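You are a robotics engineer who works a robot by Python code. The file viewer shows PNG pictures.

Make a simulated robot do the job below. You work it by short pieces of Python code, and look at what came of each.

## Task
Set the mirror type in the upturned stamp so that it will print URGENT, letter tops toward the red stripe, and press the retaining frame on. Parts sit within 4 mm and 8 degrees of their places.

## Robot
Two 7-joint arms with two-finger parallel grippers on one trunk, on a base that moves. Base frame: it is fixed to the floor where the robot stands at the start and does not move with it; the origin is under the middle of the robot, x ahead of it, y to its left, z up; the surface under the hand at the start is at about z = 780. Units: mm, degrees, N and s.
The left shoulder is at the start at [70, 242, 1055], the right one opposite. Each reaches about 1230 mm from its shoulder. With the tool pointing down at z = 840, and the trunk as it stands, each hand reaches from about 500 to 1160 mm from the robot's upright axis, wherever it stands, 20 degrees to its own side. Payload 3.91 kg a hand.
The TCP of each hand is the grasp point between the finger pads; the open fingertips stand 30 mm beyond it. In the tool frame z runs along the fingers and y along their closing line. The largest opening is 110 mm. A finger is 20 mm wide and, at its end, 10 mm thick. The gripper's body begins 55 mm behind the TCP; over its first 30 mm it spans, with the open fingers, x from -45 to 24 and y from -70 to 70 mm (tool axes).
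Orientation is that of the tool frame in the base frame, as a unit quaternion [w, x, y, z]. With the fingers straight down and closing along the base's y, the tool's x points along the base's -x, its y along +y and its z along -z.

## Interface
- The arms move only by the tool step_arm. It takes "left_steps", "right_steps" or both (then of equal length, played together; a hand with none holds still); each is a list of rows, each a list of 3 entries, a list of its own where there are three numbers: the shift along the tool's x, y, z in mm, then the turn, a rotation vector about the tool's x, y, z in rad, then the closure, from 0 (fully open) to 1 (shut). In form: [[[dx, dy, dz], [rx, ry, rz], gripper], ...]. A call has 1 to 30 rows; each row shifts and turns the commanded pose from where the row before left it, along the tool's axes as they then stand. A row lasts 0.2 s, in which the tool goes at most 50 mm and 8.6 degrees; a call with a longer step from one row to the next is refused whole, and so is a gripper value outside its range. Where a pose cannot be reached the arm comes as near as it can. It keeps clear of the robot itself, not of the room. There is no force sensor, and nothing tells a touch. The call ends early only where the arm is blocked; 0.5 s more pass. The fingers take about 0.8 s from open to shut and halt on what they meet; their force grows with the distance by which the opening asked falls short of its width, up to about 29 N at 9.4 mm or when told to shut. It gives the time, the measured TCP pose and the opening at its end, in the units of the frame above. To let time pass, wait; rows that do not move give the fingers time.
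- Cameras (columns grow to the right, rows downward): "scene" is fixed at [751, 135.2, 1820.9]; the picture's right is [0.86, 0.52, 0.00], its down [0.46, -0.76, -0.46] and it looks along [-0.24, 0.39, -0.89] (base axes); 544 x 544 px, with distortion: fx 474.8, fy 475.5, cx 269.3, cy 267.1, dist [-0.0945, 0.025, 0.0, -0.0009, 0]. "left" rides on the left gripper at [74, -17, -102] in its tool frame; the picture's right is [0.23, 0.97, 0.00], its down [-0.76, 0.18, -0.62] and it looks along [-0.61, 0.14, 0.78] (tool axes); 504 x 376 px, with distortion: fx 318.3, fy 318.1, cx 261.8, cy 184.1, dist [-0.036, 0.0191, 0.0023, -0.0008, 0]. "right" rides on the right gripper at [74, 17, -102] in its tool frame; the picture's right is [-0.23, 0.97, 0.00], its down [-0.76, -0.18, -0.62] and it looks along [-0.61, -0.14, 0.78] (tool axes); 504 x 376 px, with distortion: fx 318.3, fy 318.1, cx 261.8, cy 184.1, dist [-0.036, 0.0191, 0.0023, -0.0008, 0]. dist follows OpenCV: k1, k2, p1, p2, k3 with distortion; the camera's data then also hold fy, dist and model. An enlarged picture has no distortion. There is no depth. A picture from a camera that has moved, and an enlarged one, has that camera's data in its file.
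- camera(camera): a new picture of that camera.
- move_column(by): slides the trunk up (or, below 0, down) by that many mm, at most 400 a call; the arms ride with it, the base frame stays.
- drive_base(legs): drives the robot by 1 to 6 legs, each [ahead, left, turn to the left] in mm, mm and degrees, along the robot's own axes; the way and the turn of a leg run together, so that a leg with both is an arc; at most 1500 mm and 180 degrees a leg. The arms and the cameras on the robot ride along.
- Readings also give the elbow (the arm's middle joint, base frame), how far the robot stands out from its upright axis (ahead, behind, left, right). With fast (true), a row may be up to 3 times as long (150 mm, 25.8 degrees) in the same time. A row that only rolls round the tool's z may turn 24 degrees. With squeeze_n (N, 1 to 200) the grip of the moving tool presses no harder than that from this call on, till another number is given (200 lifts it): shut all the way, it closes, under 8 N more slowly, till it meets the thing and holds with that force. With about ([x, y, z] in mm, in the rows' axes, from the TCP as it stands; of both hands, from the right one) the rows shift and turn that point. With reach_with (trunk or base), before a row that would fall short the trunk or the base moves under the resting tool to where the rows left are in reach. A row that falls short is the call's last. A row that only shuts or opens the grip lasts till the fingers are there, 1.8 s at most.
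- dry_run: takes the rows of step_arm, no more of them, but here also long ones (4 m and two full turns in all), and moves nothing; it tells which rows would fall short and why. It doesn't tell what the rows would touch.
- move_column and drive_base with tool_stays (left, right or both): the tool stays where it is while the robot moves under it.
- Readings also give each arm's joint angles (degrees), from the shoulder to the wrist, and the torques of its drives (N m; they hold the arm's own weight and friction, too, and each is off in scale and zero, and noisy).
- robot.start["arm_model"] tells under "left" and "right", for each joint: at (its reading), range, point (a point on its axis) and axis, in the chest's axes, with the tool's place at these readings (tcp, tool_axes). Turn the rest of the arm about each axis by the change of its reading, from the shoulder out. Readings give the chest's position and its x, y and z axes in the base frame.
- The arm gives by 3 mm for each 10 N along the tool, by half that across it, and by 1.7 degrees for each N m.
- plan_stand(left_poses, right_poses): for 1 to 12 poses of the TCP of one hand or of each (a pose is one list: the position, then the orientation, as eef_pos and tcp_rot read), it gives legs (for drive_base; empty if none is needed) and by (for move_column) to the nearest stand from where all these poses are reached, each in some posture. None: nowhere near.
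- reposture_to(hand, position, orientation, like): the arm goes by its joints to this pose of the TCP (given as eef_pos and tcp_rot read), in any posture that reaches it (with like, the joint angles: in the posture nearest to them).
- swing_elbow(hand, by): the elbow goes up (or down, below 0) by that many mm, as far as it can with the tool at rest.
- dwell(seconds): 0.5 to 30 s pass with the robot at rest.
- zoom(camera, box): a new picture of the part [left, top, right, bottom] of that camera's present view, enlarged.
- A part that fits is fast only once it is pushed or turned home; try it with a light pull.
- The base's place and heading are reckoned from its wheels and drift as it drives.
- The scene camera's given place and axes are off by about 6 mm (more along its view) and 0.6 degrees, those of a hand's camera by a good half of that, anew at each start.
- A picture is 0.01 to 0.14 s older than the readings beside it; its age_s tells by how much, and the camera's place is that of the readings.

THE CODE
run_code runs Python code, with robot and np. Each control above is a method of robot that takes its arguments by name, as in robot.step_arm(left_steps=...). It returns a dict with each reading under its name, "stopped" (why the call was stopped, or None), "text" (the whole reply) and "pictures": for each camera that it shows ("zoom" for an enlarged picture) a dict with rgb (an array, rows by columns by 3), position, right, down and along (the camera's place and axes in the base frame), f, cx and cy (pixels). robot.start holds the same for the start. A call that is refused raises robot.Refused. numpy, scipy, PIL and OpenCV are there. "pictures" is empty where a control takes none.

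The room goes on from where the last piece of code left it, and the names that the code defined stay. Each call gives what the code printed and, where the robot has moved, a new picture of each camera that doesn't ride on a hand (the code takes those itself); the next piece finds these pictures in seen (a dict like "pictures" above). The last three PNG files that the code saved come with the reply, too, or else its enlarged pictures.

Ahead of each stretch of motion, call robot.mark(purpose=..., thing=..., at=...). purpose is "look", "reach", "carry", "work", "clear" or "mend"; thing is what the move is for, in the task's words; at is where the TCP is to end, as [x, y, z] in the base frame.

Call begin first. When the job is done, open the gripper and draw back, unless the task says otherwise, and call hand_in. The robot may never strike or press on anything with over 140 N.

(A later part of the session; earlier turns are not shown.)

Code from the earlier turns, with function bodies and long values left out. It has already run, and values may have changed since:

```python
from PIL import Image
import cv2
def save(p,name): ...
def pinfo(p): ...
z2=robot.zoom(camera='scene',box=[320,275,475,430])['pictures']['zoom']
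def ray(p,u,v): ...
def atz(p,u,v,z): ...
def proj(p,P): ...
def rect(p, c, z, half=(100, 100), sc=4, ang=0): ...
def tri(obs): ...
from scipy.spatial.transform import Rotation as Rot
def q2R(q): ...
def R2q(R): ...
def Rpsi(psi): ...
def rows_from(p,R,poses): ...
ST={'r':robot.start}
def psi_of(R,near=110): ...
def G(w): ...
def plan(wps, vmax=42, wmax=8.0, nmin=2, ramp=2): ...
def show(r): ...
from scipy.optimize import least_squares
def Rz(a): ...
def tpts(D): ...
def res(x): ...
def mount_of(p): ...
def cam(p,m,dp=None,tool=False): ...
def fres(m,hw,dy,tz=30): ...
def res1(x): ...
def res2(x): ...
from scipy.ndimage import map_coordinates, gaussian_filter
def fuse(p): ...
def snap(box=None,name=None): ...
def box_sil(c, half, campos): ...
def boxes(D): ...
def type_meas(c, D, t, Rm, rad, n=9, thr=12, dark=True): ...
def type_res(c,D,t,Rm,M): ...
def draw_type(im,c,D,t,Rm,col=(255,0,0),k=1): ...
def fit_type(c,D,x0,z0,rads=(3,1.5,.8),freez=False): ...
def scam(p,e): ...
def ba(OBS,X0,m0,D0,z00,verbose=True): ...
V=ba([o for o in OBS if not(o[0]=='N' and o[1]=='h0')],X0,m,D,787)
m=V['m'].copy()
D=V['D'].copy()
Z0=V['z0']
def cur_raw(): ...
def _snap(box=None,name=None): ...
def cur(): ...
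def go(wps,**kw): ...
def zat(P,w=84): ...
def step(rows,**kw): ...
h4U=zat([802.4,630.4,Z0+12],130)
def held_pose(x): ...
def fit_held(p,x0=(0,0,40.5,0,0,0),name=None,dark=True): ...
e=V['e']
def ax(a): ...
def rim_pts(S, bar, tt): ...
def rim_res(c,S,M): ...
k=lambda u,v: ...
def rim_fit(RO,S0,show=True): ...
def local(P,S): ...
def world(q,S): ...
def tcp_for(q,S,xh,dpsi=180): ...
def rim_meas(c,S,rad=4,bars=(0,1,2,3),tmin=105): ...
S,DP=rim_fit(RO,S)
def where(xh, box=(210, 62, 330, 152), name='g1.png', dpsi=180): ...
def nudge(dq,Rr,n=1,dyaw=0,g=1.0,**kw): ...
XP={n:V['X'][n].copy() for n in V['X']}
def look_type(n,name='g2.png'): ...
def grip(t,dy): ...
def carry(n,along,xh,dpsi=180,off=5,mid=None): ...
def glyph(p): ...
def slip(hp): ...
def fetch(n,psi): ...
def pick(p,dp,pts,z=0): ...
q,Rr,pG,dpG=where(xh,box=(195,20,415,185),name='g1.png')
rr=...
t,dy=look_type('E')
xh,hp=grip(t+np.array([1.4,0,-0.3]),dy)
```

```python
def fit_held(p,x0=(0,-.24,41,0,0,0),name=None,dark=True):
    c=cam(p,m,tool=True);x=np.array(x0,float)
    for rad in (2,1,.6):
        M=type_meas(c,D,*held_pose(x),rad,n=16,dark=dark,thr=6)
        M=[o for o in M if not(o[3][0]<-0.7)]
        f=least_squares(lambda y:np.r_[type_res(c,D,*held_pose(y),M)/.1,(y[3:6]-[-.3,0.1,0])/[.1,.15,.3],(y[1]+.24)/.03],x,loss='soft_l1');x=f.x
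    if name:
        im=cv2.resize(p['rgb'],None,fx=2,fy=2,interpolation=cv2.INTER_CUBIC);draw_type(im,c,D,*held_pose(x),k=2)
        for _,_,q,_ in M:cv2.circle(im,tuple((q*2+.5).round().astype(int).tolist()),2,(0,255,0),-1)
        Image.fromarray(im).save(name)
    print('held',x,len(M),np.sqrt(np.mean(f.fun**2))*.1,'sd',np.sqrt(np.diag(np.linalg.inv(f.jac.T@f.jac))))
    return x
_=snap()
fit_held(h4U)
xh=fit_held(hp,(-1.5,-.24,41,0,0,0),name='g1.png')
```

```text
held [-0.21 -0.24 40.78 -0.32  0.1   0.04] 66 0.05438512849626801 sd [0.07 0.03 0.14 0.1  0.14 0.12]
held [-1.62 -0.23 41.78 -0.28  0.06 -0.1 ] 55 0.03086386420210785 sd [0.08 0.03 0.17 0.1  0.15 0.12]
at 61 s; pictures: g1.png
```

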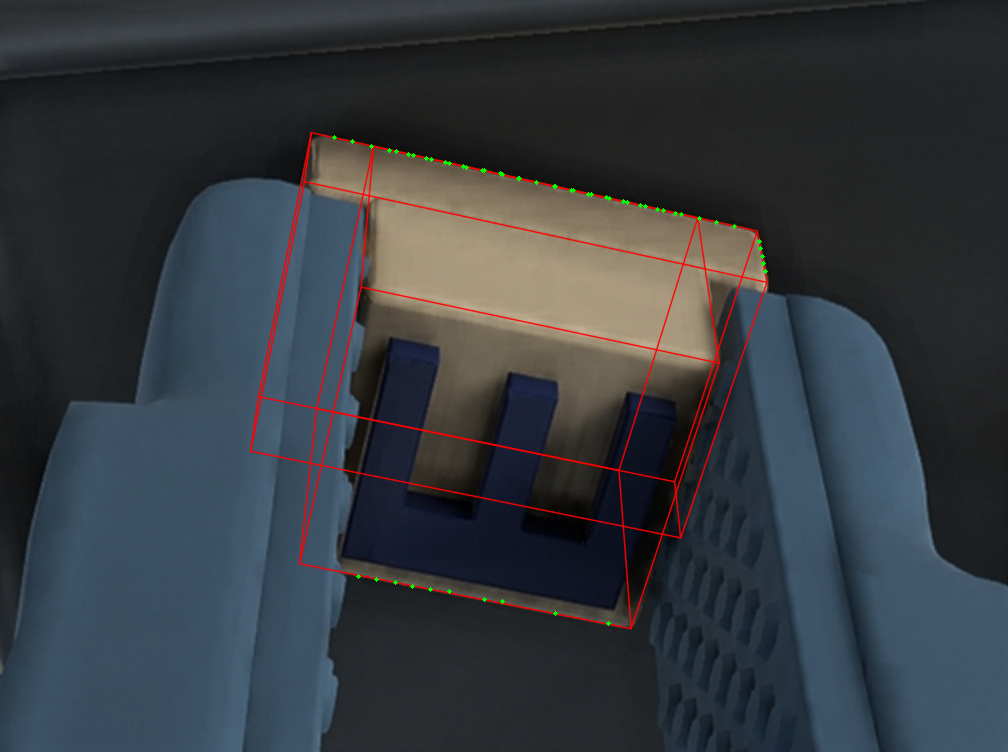

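```python
r=carry('E',8.8,xh,dpsi=0,off=5.7)
q,Rr,p,dp=where(xh,box=(195,0,375,135),name='g2.png',dpsi=0);slip(hp)
pe=snap([200,80,360,200],'g3.png')
```

```text
t 63.8 pos [545.6 378.8 931.6] psi 20.04 z-axis deg [ 0.03 -0.16] w 21.4 stopped None
   joints [-33.9, 109.6, 36.5, 132.3, 102.2, -79.7, -17.3] tq [22.46, 29.91, 13.22, -4.2, -0.24, 0.06, 0.27] elbow [206.5, 746.4, 1209.0] chest [9.5, 3.1, 1056.9]
   target [545.96 379.57 933.47] eef-t [-0.36 -0.77 -1.87] cam-t [ 0.01  0.55 -0.71] fused psi 20.09 tilt [ 0.05 -0.04]
n [[34, 0, 0, 4], [42, 0, 0, 0]] dp [ 0.88 -1.14  0.15  0.01 -0.   -0.31] 
 piece in channel [ 0.26 13.05  3.36] yaw err -0.27 tilt [ 0.05 -0.03]
slip mm [3.65 1.75] [ 171  170  146  134 4266] [  172   169   166   134 10049]
at 64 s; pictures: scene, g2.png, g3.png
```

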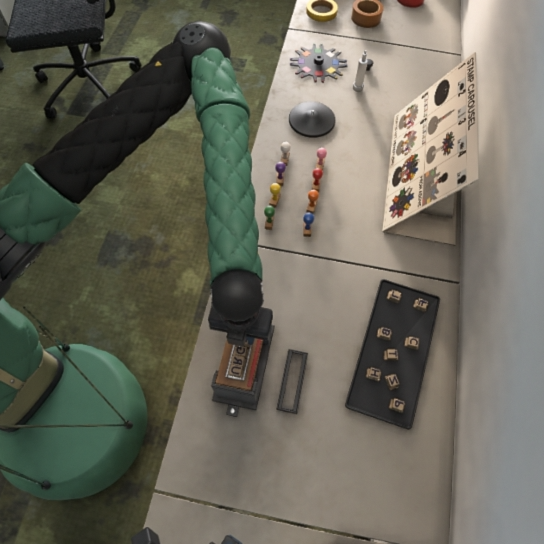

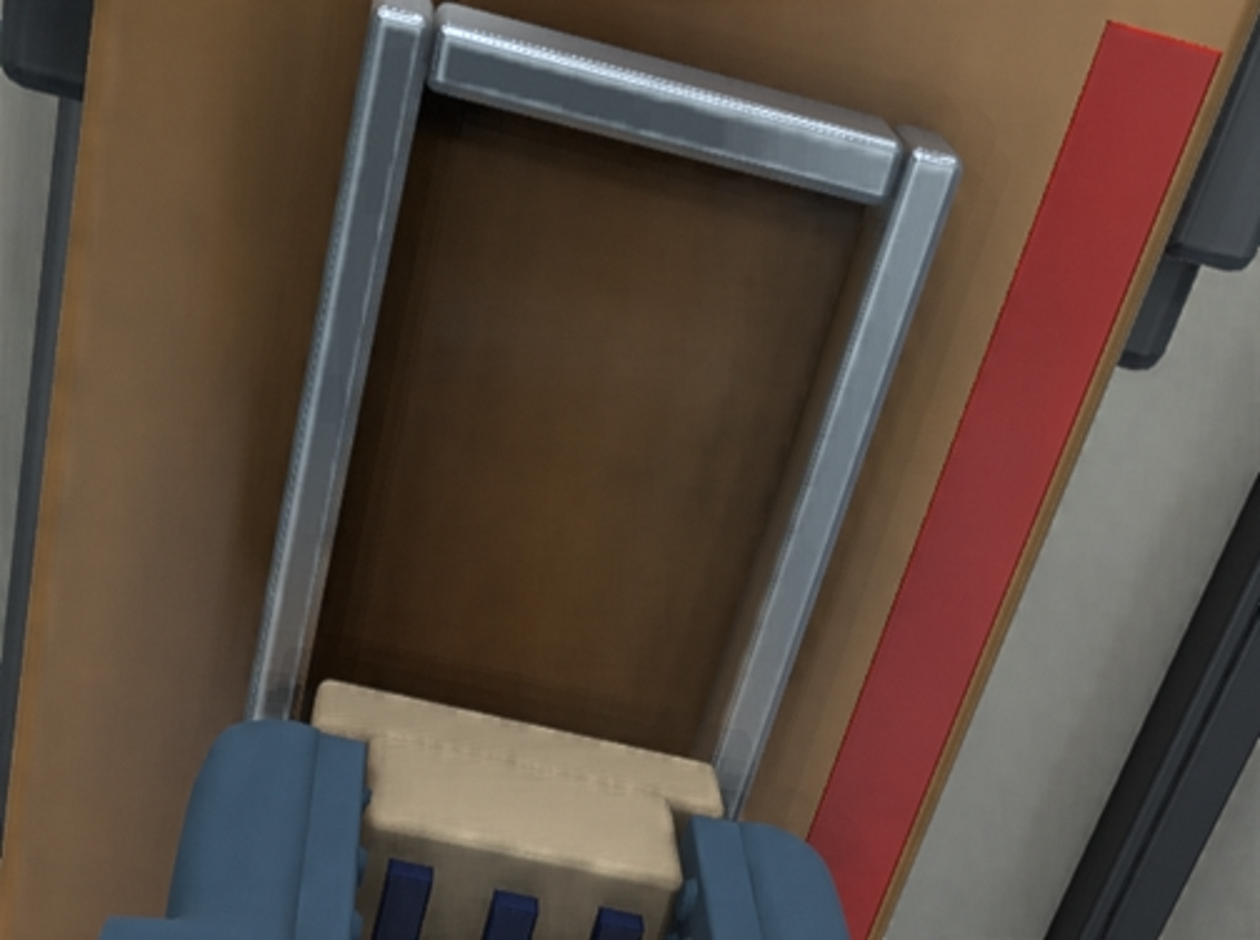

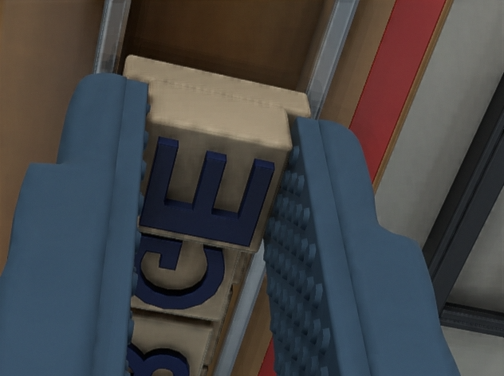

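```python
WO,WI,LI=19.2,15.45,61.2
def edge_meas(c,edges,rad=2.2):
    img=gaussian_filter(c['rgb'].astype(float),(0.7,0.7,0));ch=img[...,2]-0.62*img[...,0];out=[]
    for name,P0,P1,nr,n in edges:   # nr: local direction from metal to wood
        nrw=world(nr,S)-S[:3]
        for a in np.linspace(0,1,n):
            P=world(np.array(P0)*(1-a)+np.array(P1)*a,S);ss=np.arange(-rad,rad,.03);q=proj(c,P+ss[:,None]*nrw)
            if q.min()<2 or q[:,0].max()>ch.shape[1]-3 or q[:,1].max()>ch.shape[0]-3:continue
            rgb=np.array([map_coordinates(img[...,j],[q[:,1],q[:,0]],order=1) for j in range(3)]);v=rgb[2]-.62*rgb[0]
            g=-np.gradient(v,.03);g[:20]=0;g[-20:]=0;i=np.argmax(g)
            if g[i]<30:continue
            a_,b_=rgb[:,max(i-20,0)],rgb[:,min(i+20,len(v)-1)]
            if not(.7<a_[0]/a_[2]<1.08 and b_[0]/max(b_[2],1)>1.45):continue
            w=np.clip(g[i-8:i+9]-g[i]*.4,0,None);sp=(ss[i-8:i+9]*w).sum()/w.sum()
            out.append((name,P,nrw,proj(c,P+sp*nrw)[0]))
    return out
def edge_res(c,M):
    if not M:return np.zeros(0)
    P=np.array([o[1] for o in M]);N=np.array([o[2] for o in M]);uv=np.array([o[3] for o in M])
    d=np.array(c['along'])+np.outer((uv[:,0]-c['cx'])/c['f'],c['right'])+np.outer((uv[:,1]-c['cy'])/c['f'],c['down'])
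    Q=c['position']+d*((P[:,2]-c['position'][2])/d[:,2])[:,None];return ((Q-P)*N).sum(1)
zz=-0.4
ED=[('so',(WO,-62,zz),(WO,62,zz),(1,0,0),100),('oo',(-WO,-62,zz),(-WO,62,zz),(-1,0,0),100),('oi',(-WI,-60,zz),(-WI,60,zz),(1,0,0),100),('ti',(-13,LI,zz),(13,LI,zz),(0,-1,0),20)]
def where2(xh,box=(195,0,375,135),name='g2.png',ps=None,dpsi=0):
    ps=ps or [snap(box),snap([220,150,310,228])];dp=np.zeros(6)
    for rad in (2.6,1.5):
        Ms=[edge_meas(cam(p,m,dp),ED,rad) for p in ps]
        def res(dp): return np.concatenate([edge_res(cam(p,m,dp),M)/.15 for p,M in zip(ps,Ms)]+[dp/[1,1,.5,.08,.08,.15]])
        dp=least_squares(res,dp,loss='soft_l1').x
    p=ps[0];Rr=Rot.from_rotvec(np.radians(dp[3:])).as_matrix()@p['R'];q=local(p['tcp']+dp[:3]+Rr@xh[:3],S)
    for p_,M in zip(ps,Ms):
        rr=edge_res(cam(p_,m,dp),M);nm=np.array([o[0] for o in M]);print({a:(int((nm==a).sum()),round(float(np.median(rr[nm==a])),2)) for a in sorted(set(nm.tolist()))})
    print('dp',dp,'\n piece in channel',q,'yaw err %.2f'%(psi_of(Rr,S[3]+dpsi)-S[3]-dpsi),'tilt',np.degrees(Rr[:2,2]))
    if name:Image.fromarray(p['rgb']).resize((1260,940),Image.BICUBIC).save(name)
    return q,Rr,p,dp
q,Rr,p,dp=where2(xh,name=None)
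print(pick(p,dp,[(372,20),(249,700),(428,60),(304,700),(962,172),(748,790),(430,88),(884,207)],-.4))
print('check on the earlier G view');where2(np.array([-.09,-.24,40.75]),ps=[pG],dpsi=180,name=None);
```

```text
{'oi': (28, 0.14), 'oo': (36, 0.07), 'so': (36, -0.01), 'ti': (11, -0.01)}
{'so': (37, 0.01)}
dp [ 0.89 -0.88 -0.39  0.03  0.   -0.12] 
 piece in channel [ 0.36 13.31  2.82] yaw err -0.07 tilt [ 0.05 -0.  ]
[array([-19.07,  64.11]), array([-19.12,  18.87]), array([-15.27,  62.77]), array([-15.16,  19.8 ]), array([19.17, 64.33]), array([19.06, 20.3 ]), array([-14.82,  61.3 ]), array([15.05, 61.27])]
check on the earlier G view
{'oi': (6, -0.03), 'so': (16, 0.01)}
dp [-0.09 -0.03 -1.83  0.   -0.   -0.03] 
 piece in channel [  0.69 -14.38  -9.33] yaw err 0.29 tilt [0.03 0.15]
at 64 s; pictures: 182_zoom.png, 183_zoom.png
```

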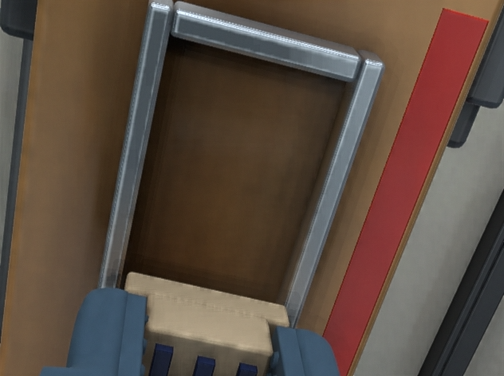

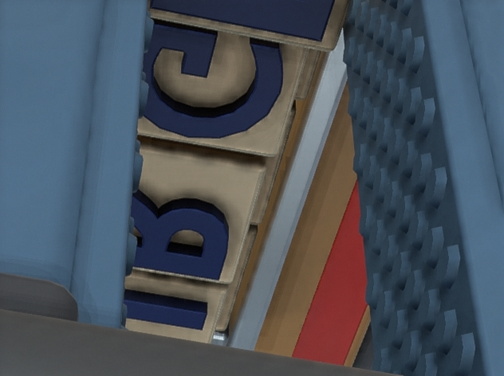

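```python
r=step(nudge([-0.4,0,-0.6],Rr,1,0.05)+nudge([0,0,-6],Rr,3))
q,Rr,p,dp=where2(xh)
```

```text
t 64.9 pos [544.9 379.5 927.7] psi 20.04 z-axis deg [ 0.19 -0.13] w 21.4 stopped None
   joints [-34.2, 109.4, 36.2, 132.6, 101.6, -79.3, -17.2] tq [22.66, 30.25, 13.34, -3.39, -0.1, 0.12, 0.32] elbow [208.8, 743.7, 1207.4] chest [9.7, 3.1, 1056.9]
{'oi': (27, 0.16), 'oo': (34, 0.08), 'so': (33, -0.02), 'ti': (15, 0.0)}
{'so': (31, 0.01)}
dp [ 0.98 -0.46 -0.34  0.03 -0.   -0.1 ] 
 piece in channel [-0.42 13.72 -2.24] yaw err -0.09 tilt [ 0.15 -0.01]
at 65 s; pictures: scene, g2.png
```

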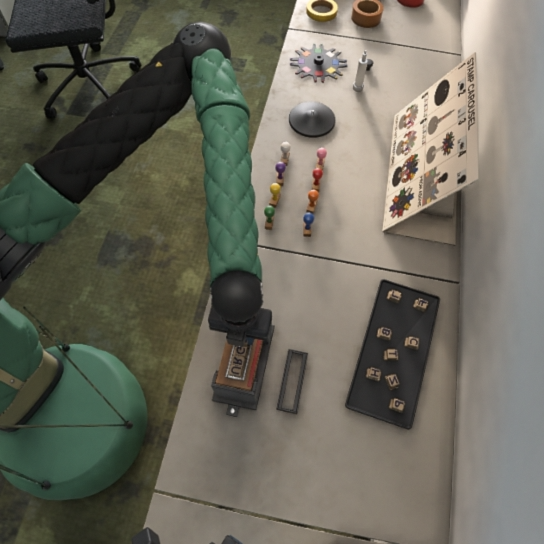

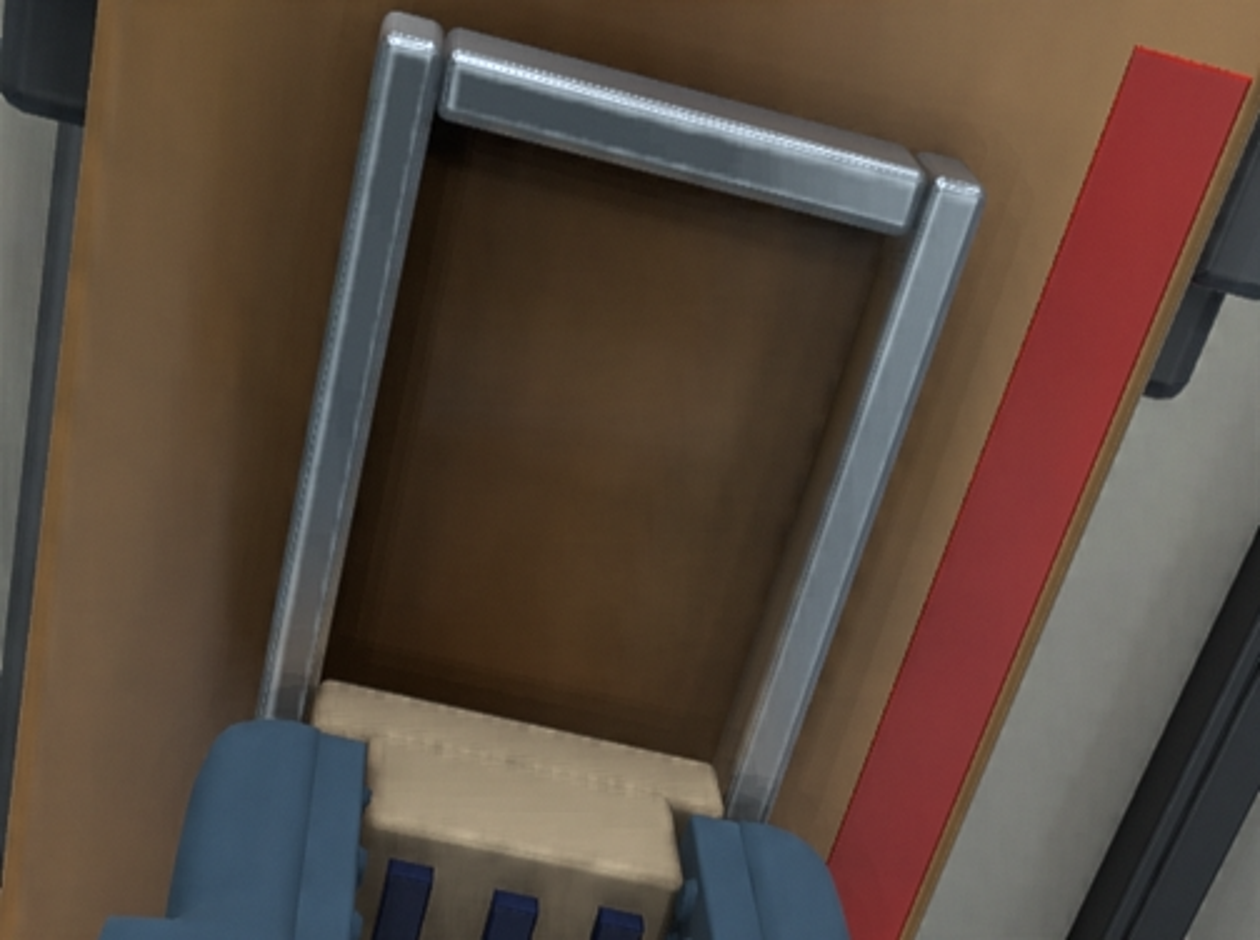

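```python
r=step(nudge([0.3,-3.8,-3.6],Rr,2)+nudge([0,-2.0,-0.7],Rr,1))
q,Rr,p,dp=where2(xh)
pe=snap([200,80,400,230]);Image.fromarray(pe['rgb']).resize((1260,940),Image.BICUBIC).save('g3.png')
```

```text
t 65.7 pos [547.4 373.7 922.6] psi 20.04 z-axis deg [ 0.09 -0.07] w 21.4 stopped None
   joints [-34.9, 110.4, 36.2, 132.5, 101.5, -78.3, -16.6] tq [22.48, 30.48, 13.18, -3.15, 0.03, 0.3, 0.25] elbow [213.0, 738.7, 1209.6] chest [9.7, 3.1, 1056.9]
{'oi': (30, 0.12), 'oo': (36, 0.09), 'so': (36, -0.01), 'ti': (14, -0.0)}
{'so': (29, 0.01)}
dp [ 0.9   0.03 -0.08  0.02 -0.01 -0.06] 
 piece in channel [ 0.02  8.27 -6.48] yaw err -0.09 tilt [ 0.07 -0.02]
at 66 s; pictures: scene, g2.png, g3.png
```

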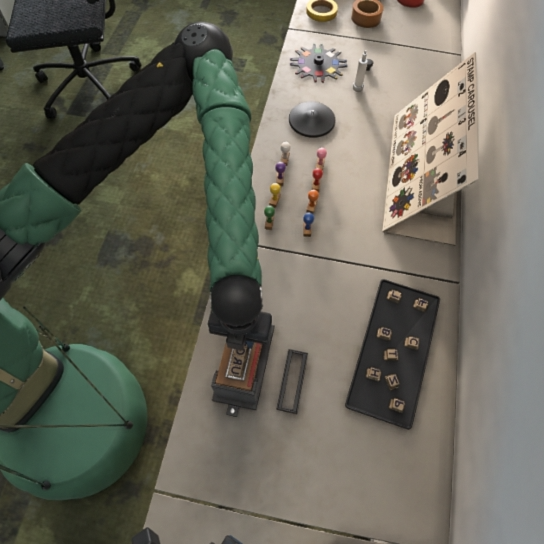

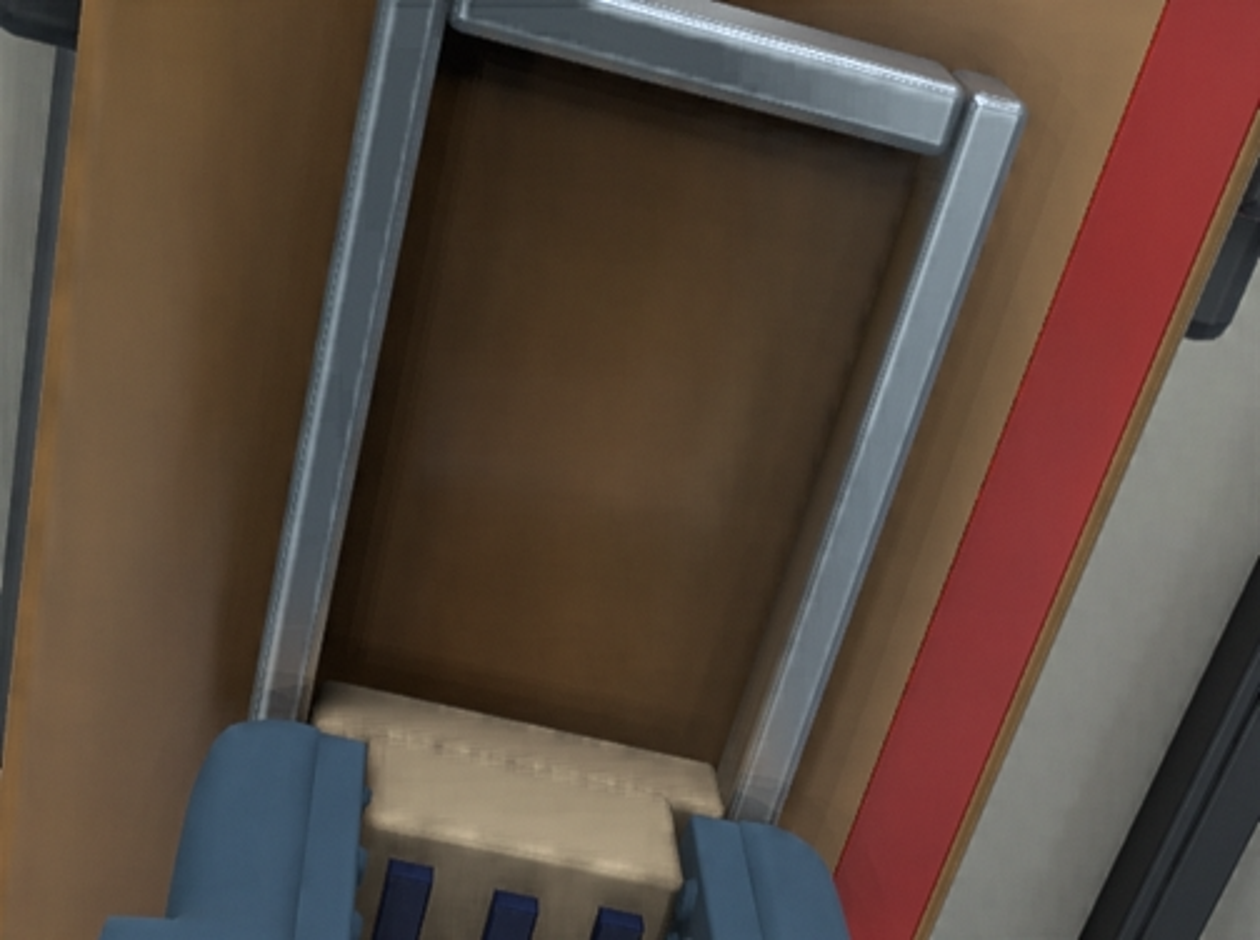

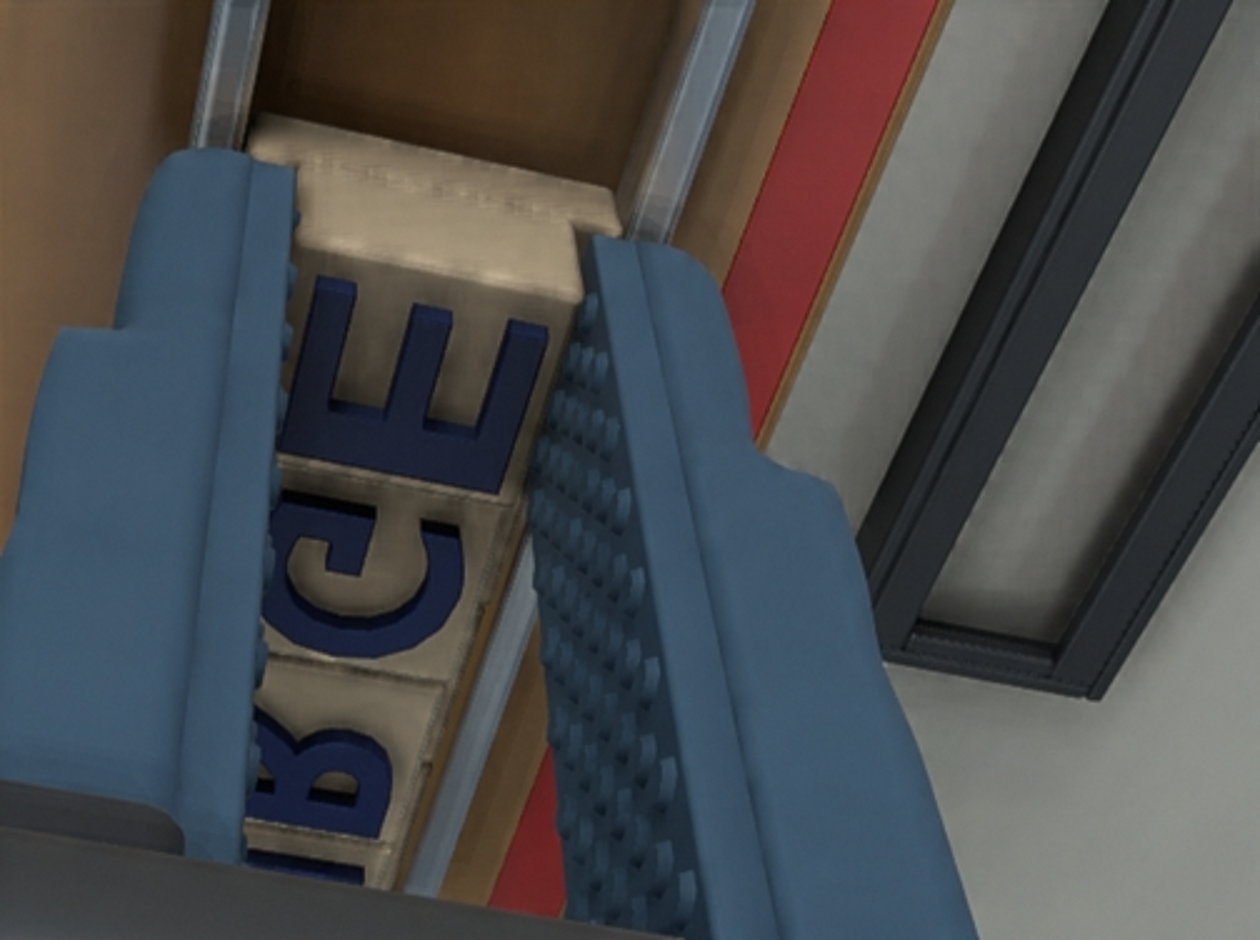

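```python
fE=[snap([330,0,504,130]),snap([310,90,470,210])]
sc2=scam(z2,e)
for n,uv in dict(H=(188,335),P=(272,444),N=(252,362)).items():print(n,atz(sc2,*uv,Z0+21))
robot.mark(purpose='clear',thing='type E',at=[547,374,955])
r=step(nudge([0,0,-0.6],Rr,1)+[[[0,0,0],[0,0,0],G(34)]])
pE=snap([195,0,435,180],'g1.png')
def fetch(n,psi,offx=0,w=34):
    p0_,R0_=cur();ps0=psi_of(R0_,ST['psi'])
    gp=np.array([XP[n][0],XP[n][1],Z0+41.2])-offx*ax(psi+90);d=gp-p0_;d[2]=0;f=lambda a:ps0+(psi-ps0)*a
    robot.mark(purpose='reach',thing='type '+n,at=gp.tolist())
    return go([(p0_+[0,0,28],ps0,G(w)),(np.r_[(p0_+d*.2)[:2],975],f(.24),G(w)),(np.r_[(p0_+d*.78)[:2],935],f(.81),G(w)),(gp-d*.008+[0,0,50],f(.995),G(w)),(gp,psi,G(w))],ramp=3)
r=fetch('N',XP['N'][2]-180,-1.5)
t,dy=look_type('N')
```

```text
H [811.84 490.06 805.67]
P [886.49 455.63 805.67]
N [854.24 495.91 805.67]
t 66.5 pos [547.1 372.7 920.8] psi 20.04 z-axis deg [ 0.09 -0.07] w 34.2 stopped None
   joints [-35.0, 110.5, 36.1, 132.6, 101.4, -78.1, -16.5] tq [23.24, 29.76, 13.28, -4.36, -0.19, 0.0, 0.26] elbow [215.9, 743.2, 1210.4] chest [9.7, 3.0, 1056.8]
t 69.8 pos [856.5 499.6 827.6] psi -42.87 z-axis deg [0.16 0.2 ] w 34.2 stopped None
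   joints [-59.6, 130.8, 38.6, 85.1, 113.0, -65.6, -110.7] tq [41.67, 17.86, 13.8, -6.58, -0.27, 0.19, 0.32] elbow [404.5, 633.9, 1218.7] chest [11.5, 2.7, 1054.5]
   target [855.79 497.47 825.87] eef-t [0.71 2.13 1.73] cam-t [1.16 2.17 0.65] fused psi -42.87 tilt [0.03 0.25]
N [854.82 496.61 137.08 784.75] 39 0.077 in tool [-3.65  0.76 42.29] dyaw -0.05495144461463042
at 70 s; pictures: scene, g1.png, g2.png
```

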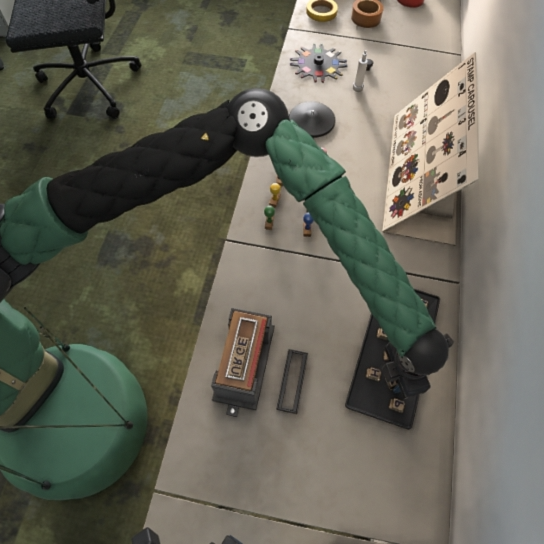

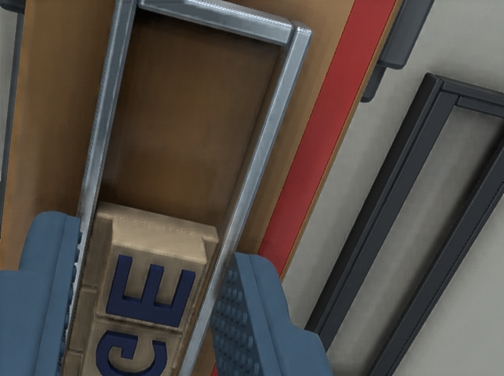

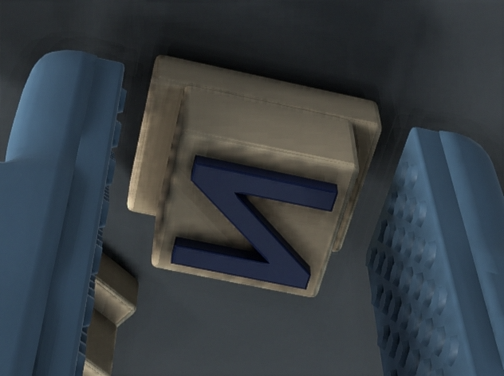

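```python
def grip(t,dy):
    r=step([[[t[0],t[1],t[2]-40.7],[0,0,-np.radians(dy)],G(29)],[[0,0,0],[0,0,0],1.0]],squeeze_n=15)
    p=snap([200,80,330,177]);return fit_held(p,(-1.6,-.24,41,0,0,0),name='g1.png'),p
xh,hp=grip(t+np.array([1.9,0,0]),dy)
assert 20<ST['r']['left_width']<22.5 and -3<xh[0]<0 and 39.5<xh[2]<42.8
r=carry('N',28.3,xh,dpsi=0,off=5.7)
q,Rr,p,dp=where2(xh);slip(hp)
```

```text
t 70.8 pos [855.6 497.2 825.7] psi -42.97 z-axis deg [-0.11 -0.05] w 21.1 stopped None
   joints [-59.8, 130.8, 38.7, 85.2, 113.2, -65.6, -110.7] tq [40.61, 18.81, 13.9, -7.2, -0.15, 0.11, 0.26] elbow [405.1, 637.0, 1217.8] chest [11.2, 2.6, 1054.5]
held [-1.62 -0.21 42.56 -0.32  0.03 -0.83] 63 0.1694746322050615 sd [0.1  0.05 0.2  0.1  0.17 0.18]
t 74.1 pos [537.7 397.4 934.2] psi 19.70 z-axis deg [0.04 0.25] w 21.1 stopped None
   joints [-20.2, 113.8, 20.2, 132.5, 104.9, -73.9, -21.5] tq [20.98, 35.25, 13.61, -5.31, -0.11, 0.15, 0.29] elbow [181.5, 733.1, 1259.5] chest [9.5, 3.2, 1054.3]
   target [539.26 397.89 934.25] eef-t [-1.56 -0.49 -0.05] cam-t [-0.82  0.43  0.27] fused psi 19.74 tilt [0.05 0.27]
{'oi': (11, 0.18), 'oo': (20, 0.03), 'so': (18, -0.01), 'ti': (9, 0.07)}
{'so': (37, 0.01)}
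dp [ 0.85  0.26 -0.9   0.01 -0.   -0.05] 
 piece in channel [-0.15 34.52  3.7 ] yaw err -0.35 tilt [0.05 0.28]
slip mm [0.03 0.15] [ 173  165  169  135 8807] [ 172  165  169  136 9095]
at 74 s; pictures: scene, g1.png, g2.png
```

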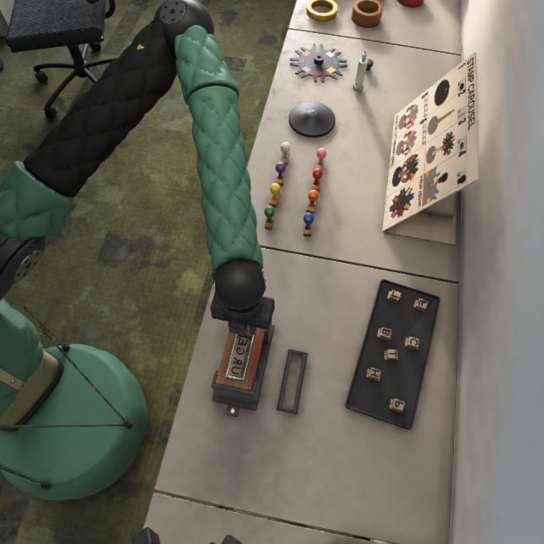

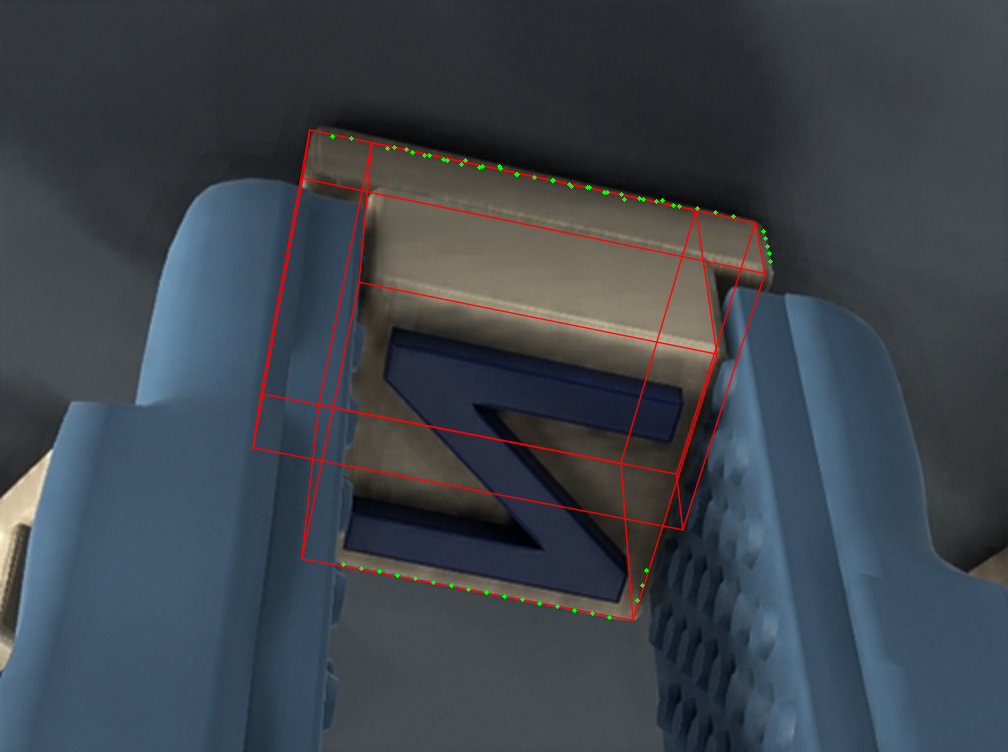

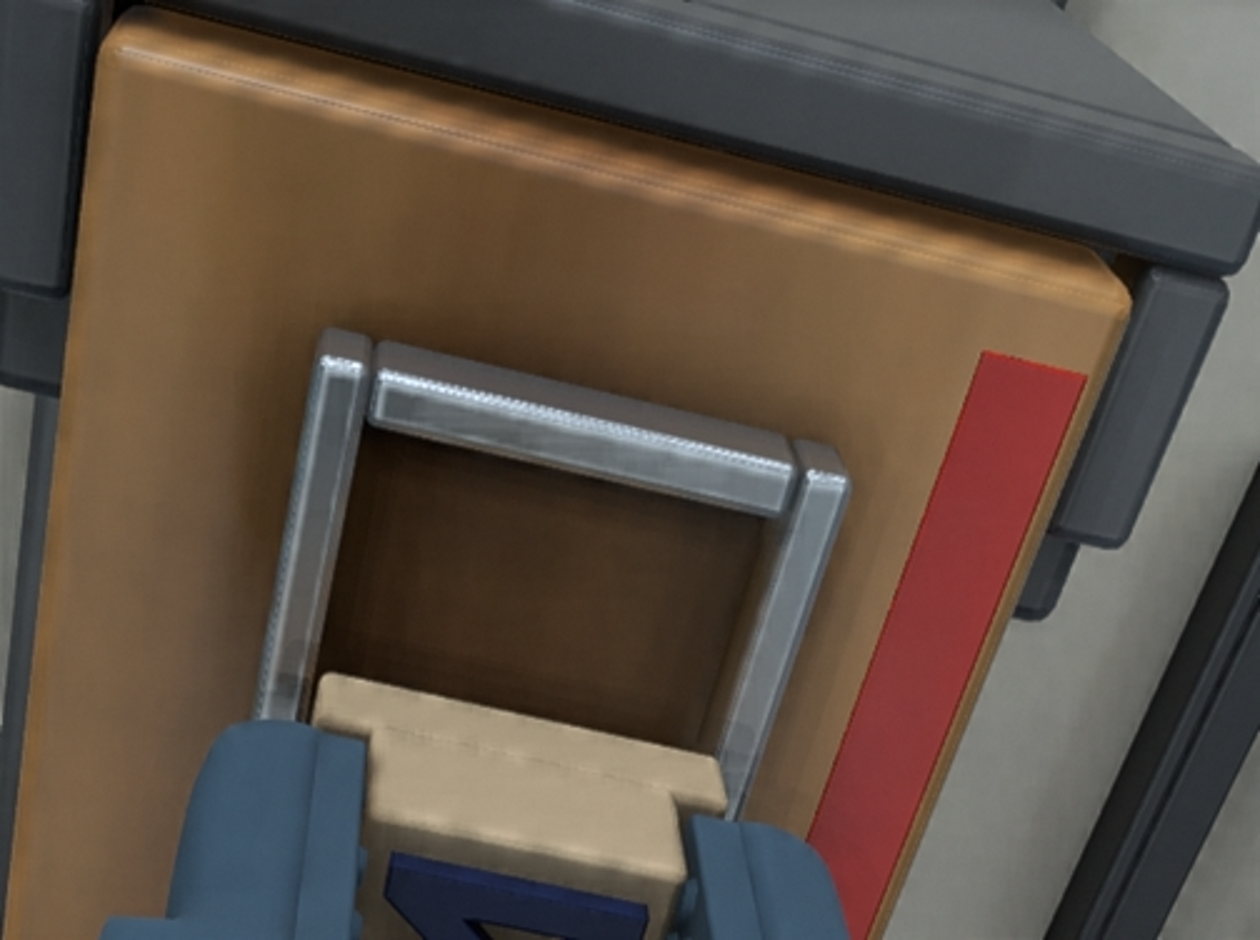

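```python
def refit_held(hp,x0,name='g1.png'):
    p=snap([200,80,330,177]);c=cam(p,m,tool=True);c0=cam(hp,m,tool=True);x=np.array(x0,float)
    for rad in (1.2,.6):
        M=[o for o in type_meas(c,D,*held_pose(x),rad,n=16,dark=False,thr=20) if o[2][1]<95+(o[2][0]-150)*.19 and o[1][1]>0.9]
        M0=[o for o in type_meas(c0,D,*held_pose(x),rad,n=16,thr=6) if o[3][1]>.7]
        f=least_squares(lambda y:np.r_[type_res(c,D,*held_pose(y),M)/.1,type_res(c0,D,*held_pose(y),M0)/.1,(y[3:6]-[-.3,0.1,0])/[.1,.15,.3],(y[1]+.24)/.1],x,loss='soft_l1');x=f.x
    im=cv2.resize(p['rgb'],None,fx=2,fy=2,interpolation=cv2.INTER_CUBIC);draw_type(im,c,D,*held_pose(x),k=2)
    for _,_,q,_ in M+M0:cv2.circle(im,tuple((q*2+.5).round().astype(int).tolist()),2,(0,255,0),-1)
    Image.fromarray(im).save(name);print('held',x,len(M),len(M0),np.sqrt(np.mean(f.fun**2))*.1);return x
xh=refit_held(hp,[-.9,-.24,41.3,-.3,.1,0])
q,Rr,p,dp=where2(xh,name=None)
```

```text
held [-0.91 -0.21 41.55 -0.29  0.08 -0.07] 45 16 0.023592307129056387
{'oi': (11, 0.18), 'oo': (20, 0.04), 'so': (18, -0.01), 'ti': (8, 0.08)}
{'so': (37, 0.01)}
dp [ 0.85  0.24 -0.87  0.01 -0.   -0.05] 
 piece in channel [-0.14 35.21  4.75] yaw err -0.36 tilt [0.05 0.28]
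at 74 s; pictures: g1.png
```

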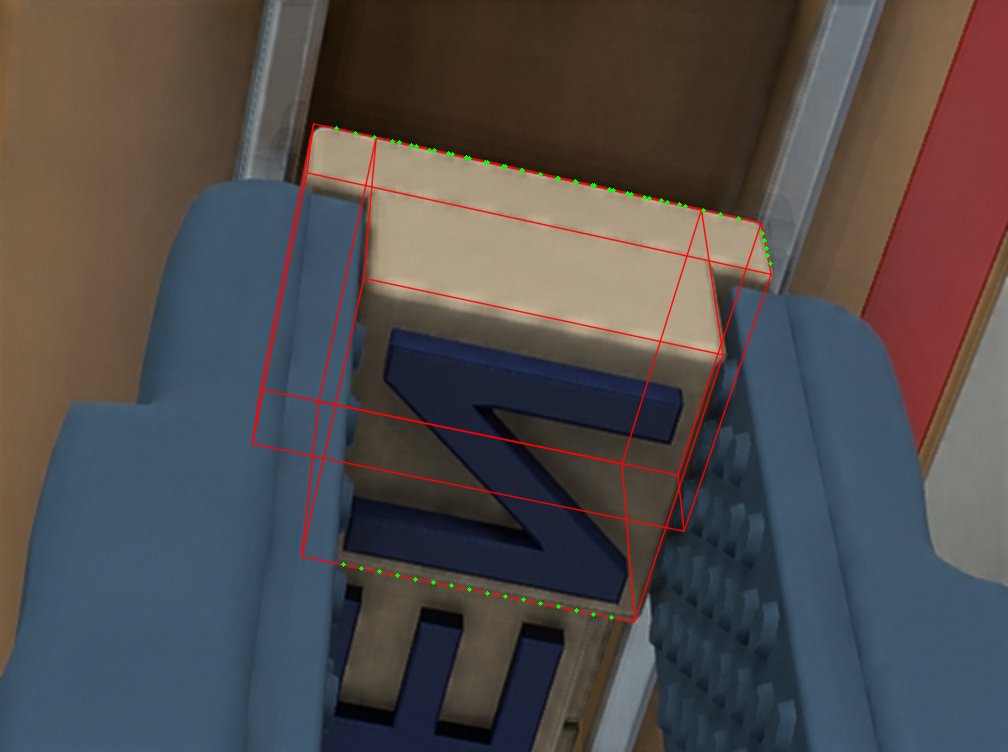

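```python
r=step(nudge([0.2,-0.8,-1.8],Rr,1,0.3)+nudge([0,-0.7,-6.8],Rr,3))
q,Rr,p,dp=where2(xh)
```

```text
t 75.0 pos [539.1 396.7 927.5] psi 20.20 z-axis deg [0.2  0.28] w 21.1 stopped None
   joints [-21.2, 114.1, 20.2, 132.5, 104.4, -72.9, -20.7] tq [17.92, 33.73, 10.64, -4.64, -0.27, 0.32, 0.32] elbow [184.8, 730.5, 1257.5] chest [9.1, 2.8, 1054.5]
{'oi': (13, 0.17), 'oo': (20, 0.05), 'so': (19, -0.01), 'ti': (3, -0.01)}
{'so': (34, 0.0)}
dp [ 0.83 -0.84 -0.49  0.01 -0.   -0.01] 
 piece in channel [ 0.6  32.93 -1.62] yaw err 0.16 tilt [0.22 0.26]
at 75 s; pictures: scene, g2.png
```

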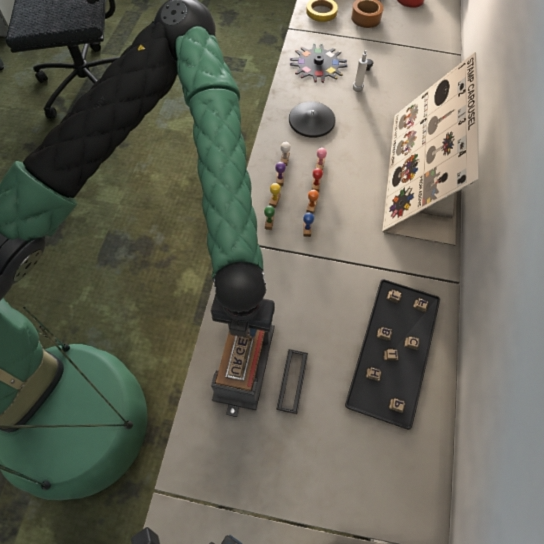

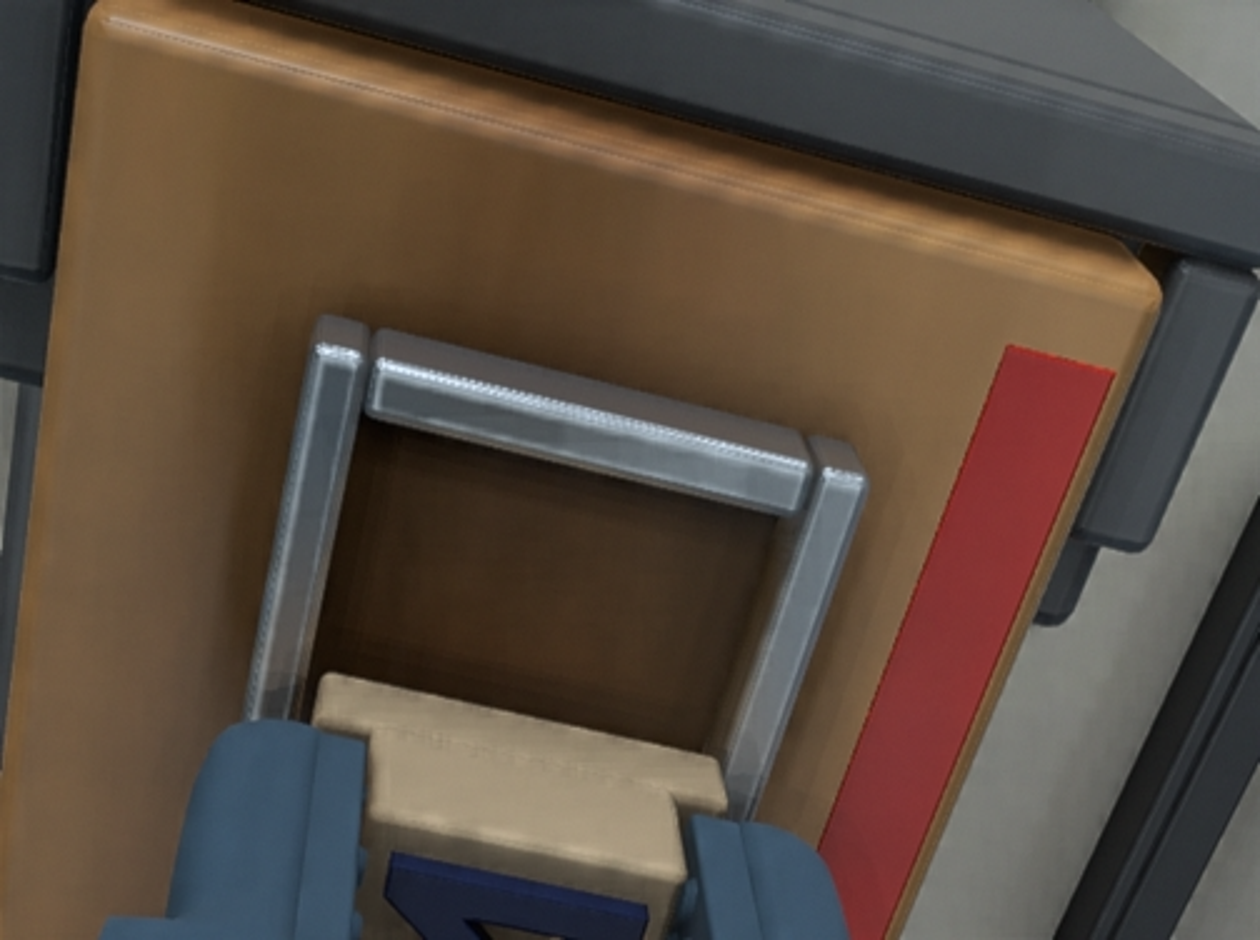

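```python
robot.mark(purpose='mend',thing='type N',at=[539,396,922])
r=step(nudge([-0.9,0,0.3],Rr,3))
q,Rr,p,dp=where2(xh)
```

```text
t 75.8 pos [538.2 396.2 925.3] psi 20.20 z-axis deg [0.1  0.35] w 21.1 stopped None
   joints [-21.3, 114.1, 20.1, 132.6, 104.3, -72.8, -20.6] tq [21.29, 33.88, 12.88, -4.7, -0.23, 0.03, 0.3] elbow [189.6, 730.7, 1260.7] chest [9.6, 3.0, 1054.2]
{'oi': (10, 0.19), 'oo': (19, 0.06), 'so': (18, -0.01), 'ti': (7, -0.0)}
{'so': (30, 0.0)}
dp [ 0.63 -0.25 -0.46  0.01 -0.   -0.01] 
 piece in channel [-0.19 32.89 -4.32] yaw err 0.20 tilt [0.1  0.27]
at 76 s; pictures: scene, g2.png
```

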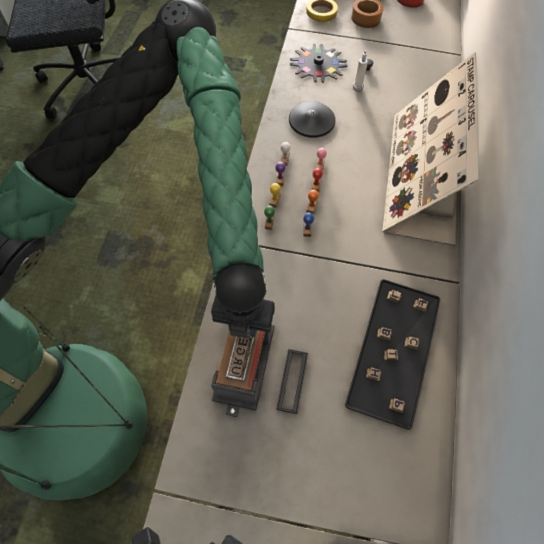

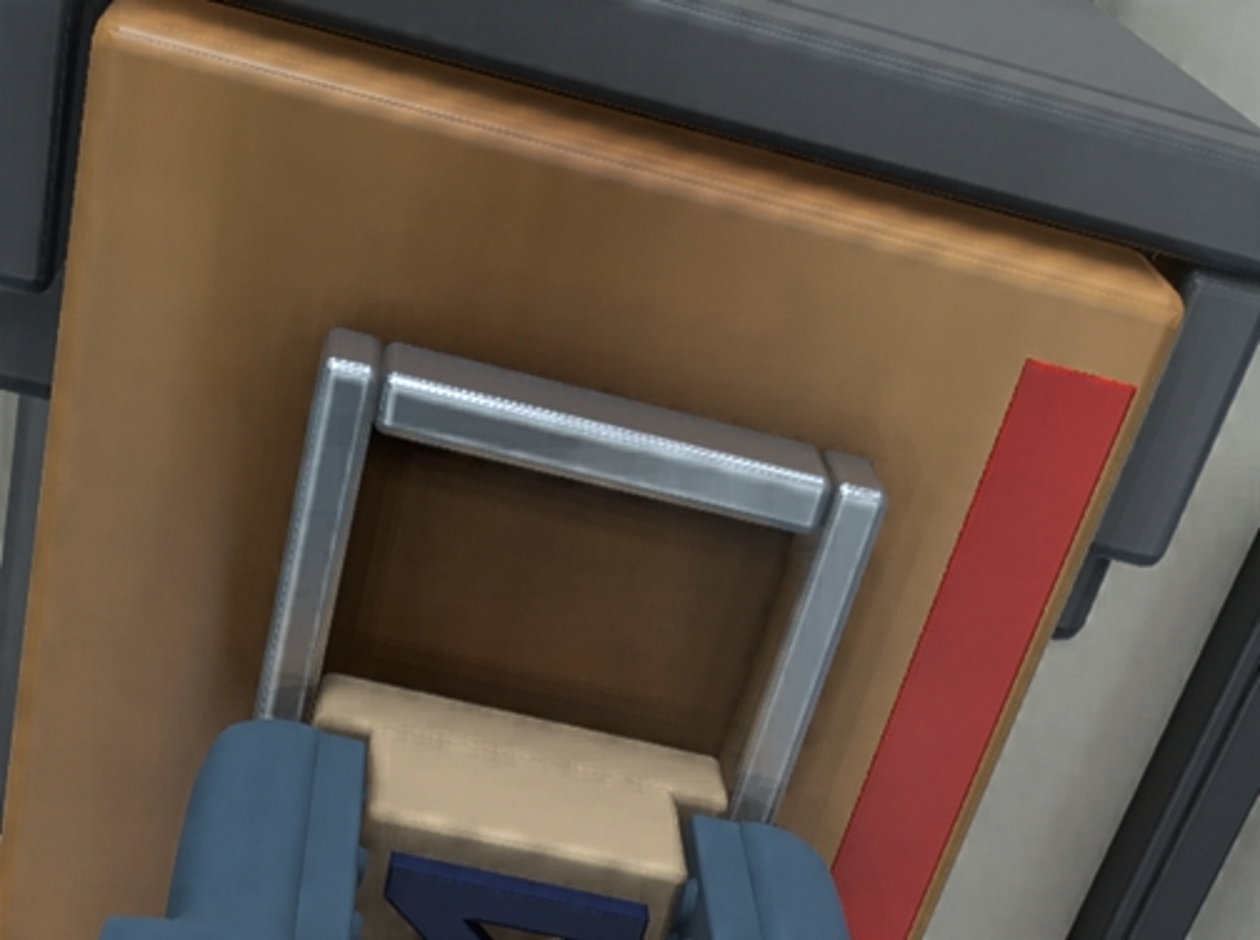

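```python
robot.mark(purpose='carry',thing='type N',at=[540,392,921.5])
r=step(nudge([0.1,-3.8,-2.4],Rr,2,-0.15)+nudge([0,-2.0,-0.7],Rr,1))
q,Rr,p,dp=where2(xh)
pe=snap([200,80,400,230]);Image.fromarray(pe['rgb']).resize((1260,940),Image.BICUBIC).save('g3.png')
```

```text
t 76.6 pos [540.3 392.2 921.2] psi 20.20 z-axis deg [0.1  0.35] w 21.1 stopped None
   joints [-22.3, 115.0, 20.5, 132.7, 104.2, -71.9, -19.9] tq [20.36, 34.43, 13.13, -4.32, 0.2, 0.66, 0.3] elbow [193.4, 728.1, 1263.9] chest [9.6, 3.1, 1054.3]
{'oi': (16, 0.15), 'oo': (21, 0.08), 'so': (21, -0.02), 'ti': (7, -0.0)}
{'so': (26, 0.01)}
dp [ 1.01 -0.65  0.21  0.02 -0.01 -0.19] 
 piece in channel [-0.35 27.87 -7.27] yaw err 0.02 tilt [0.12 0.39]
at 77 s; pictures: scene, g2.png, g3.png
```

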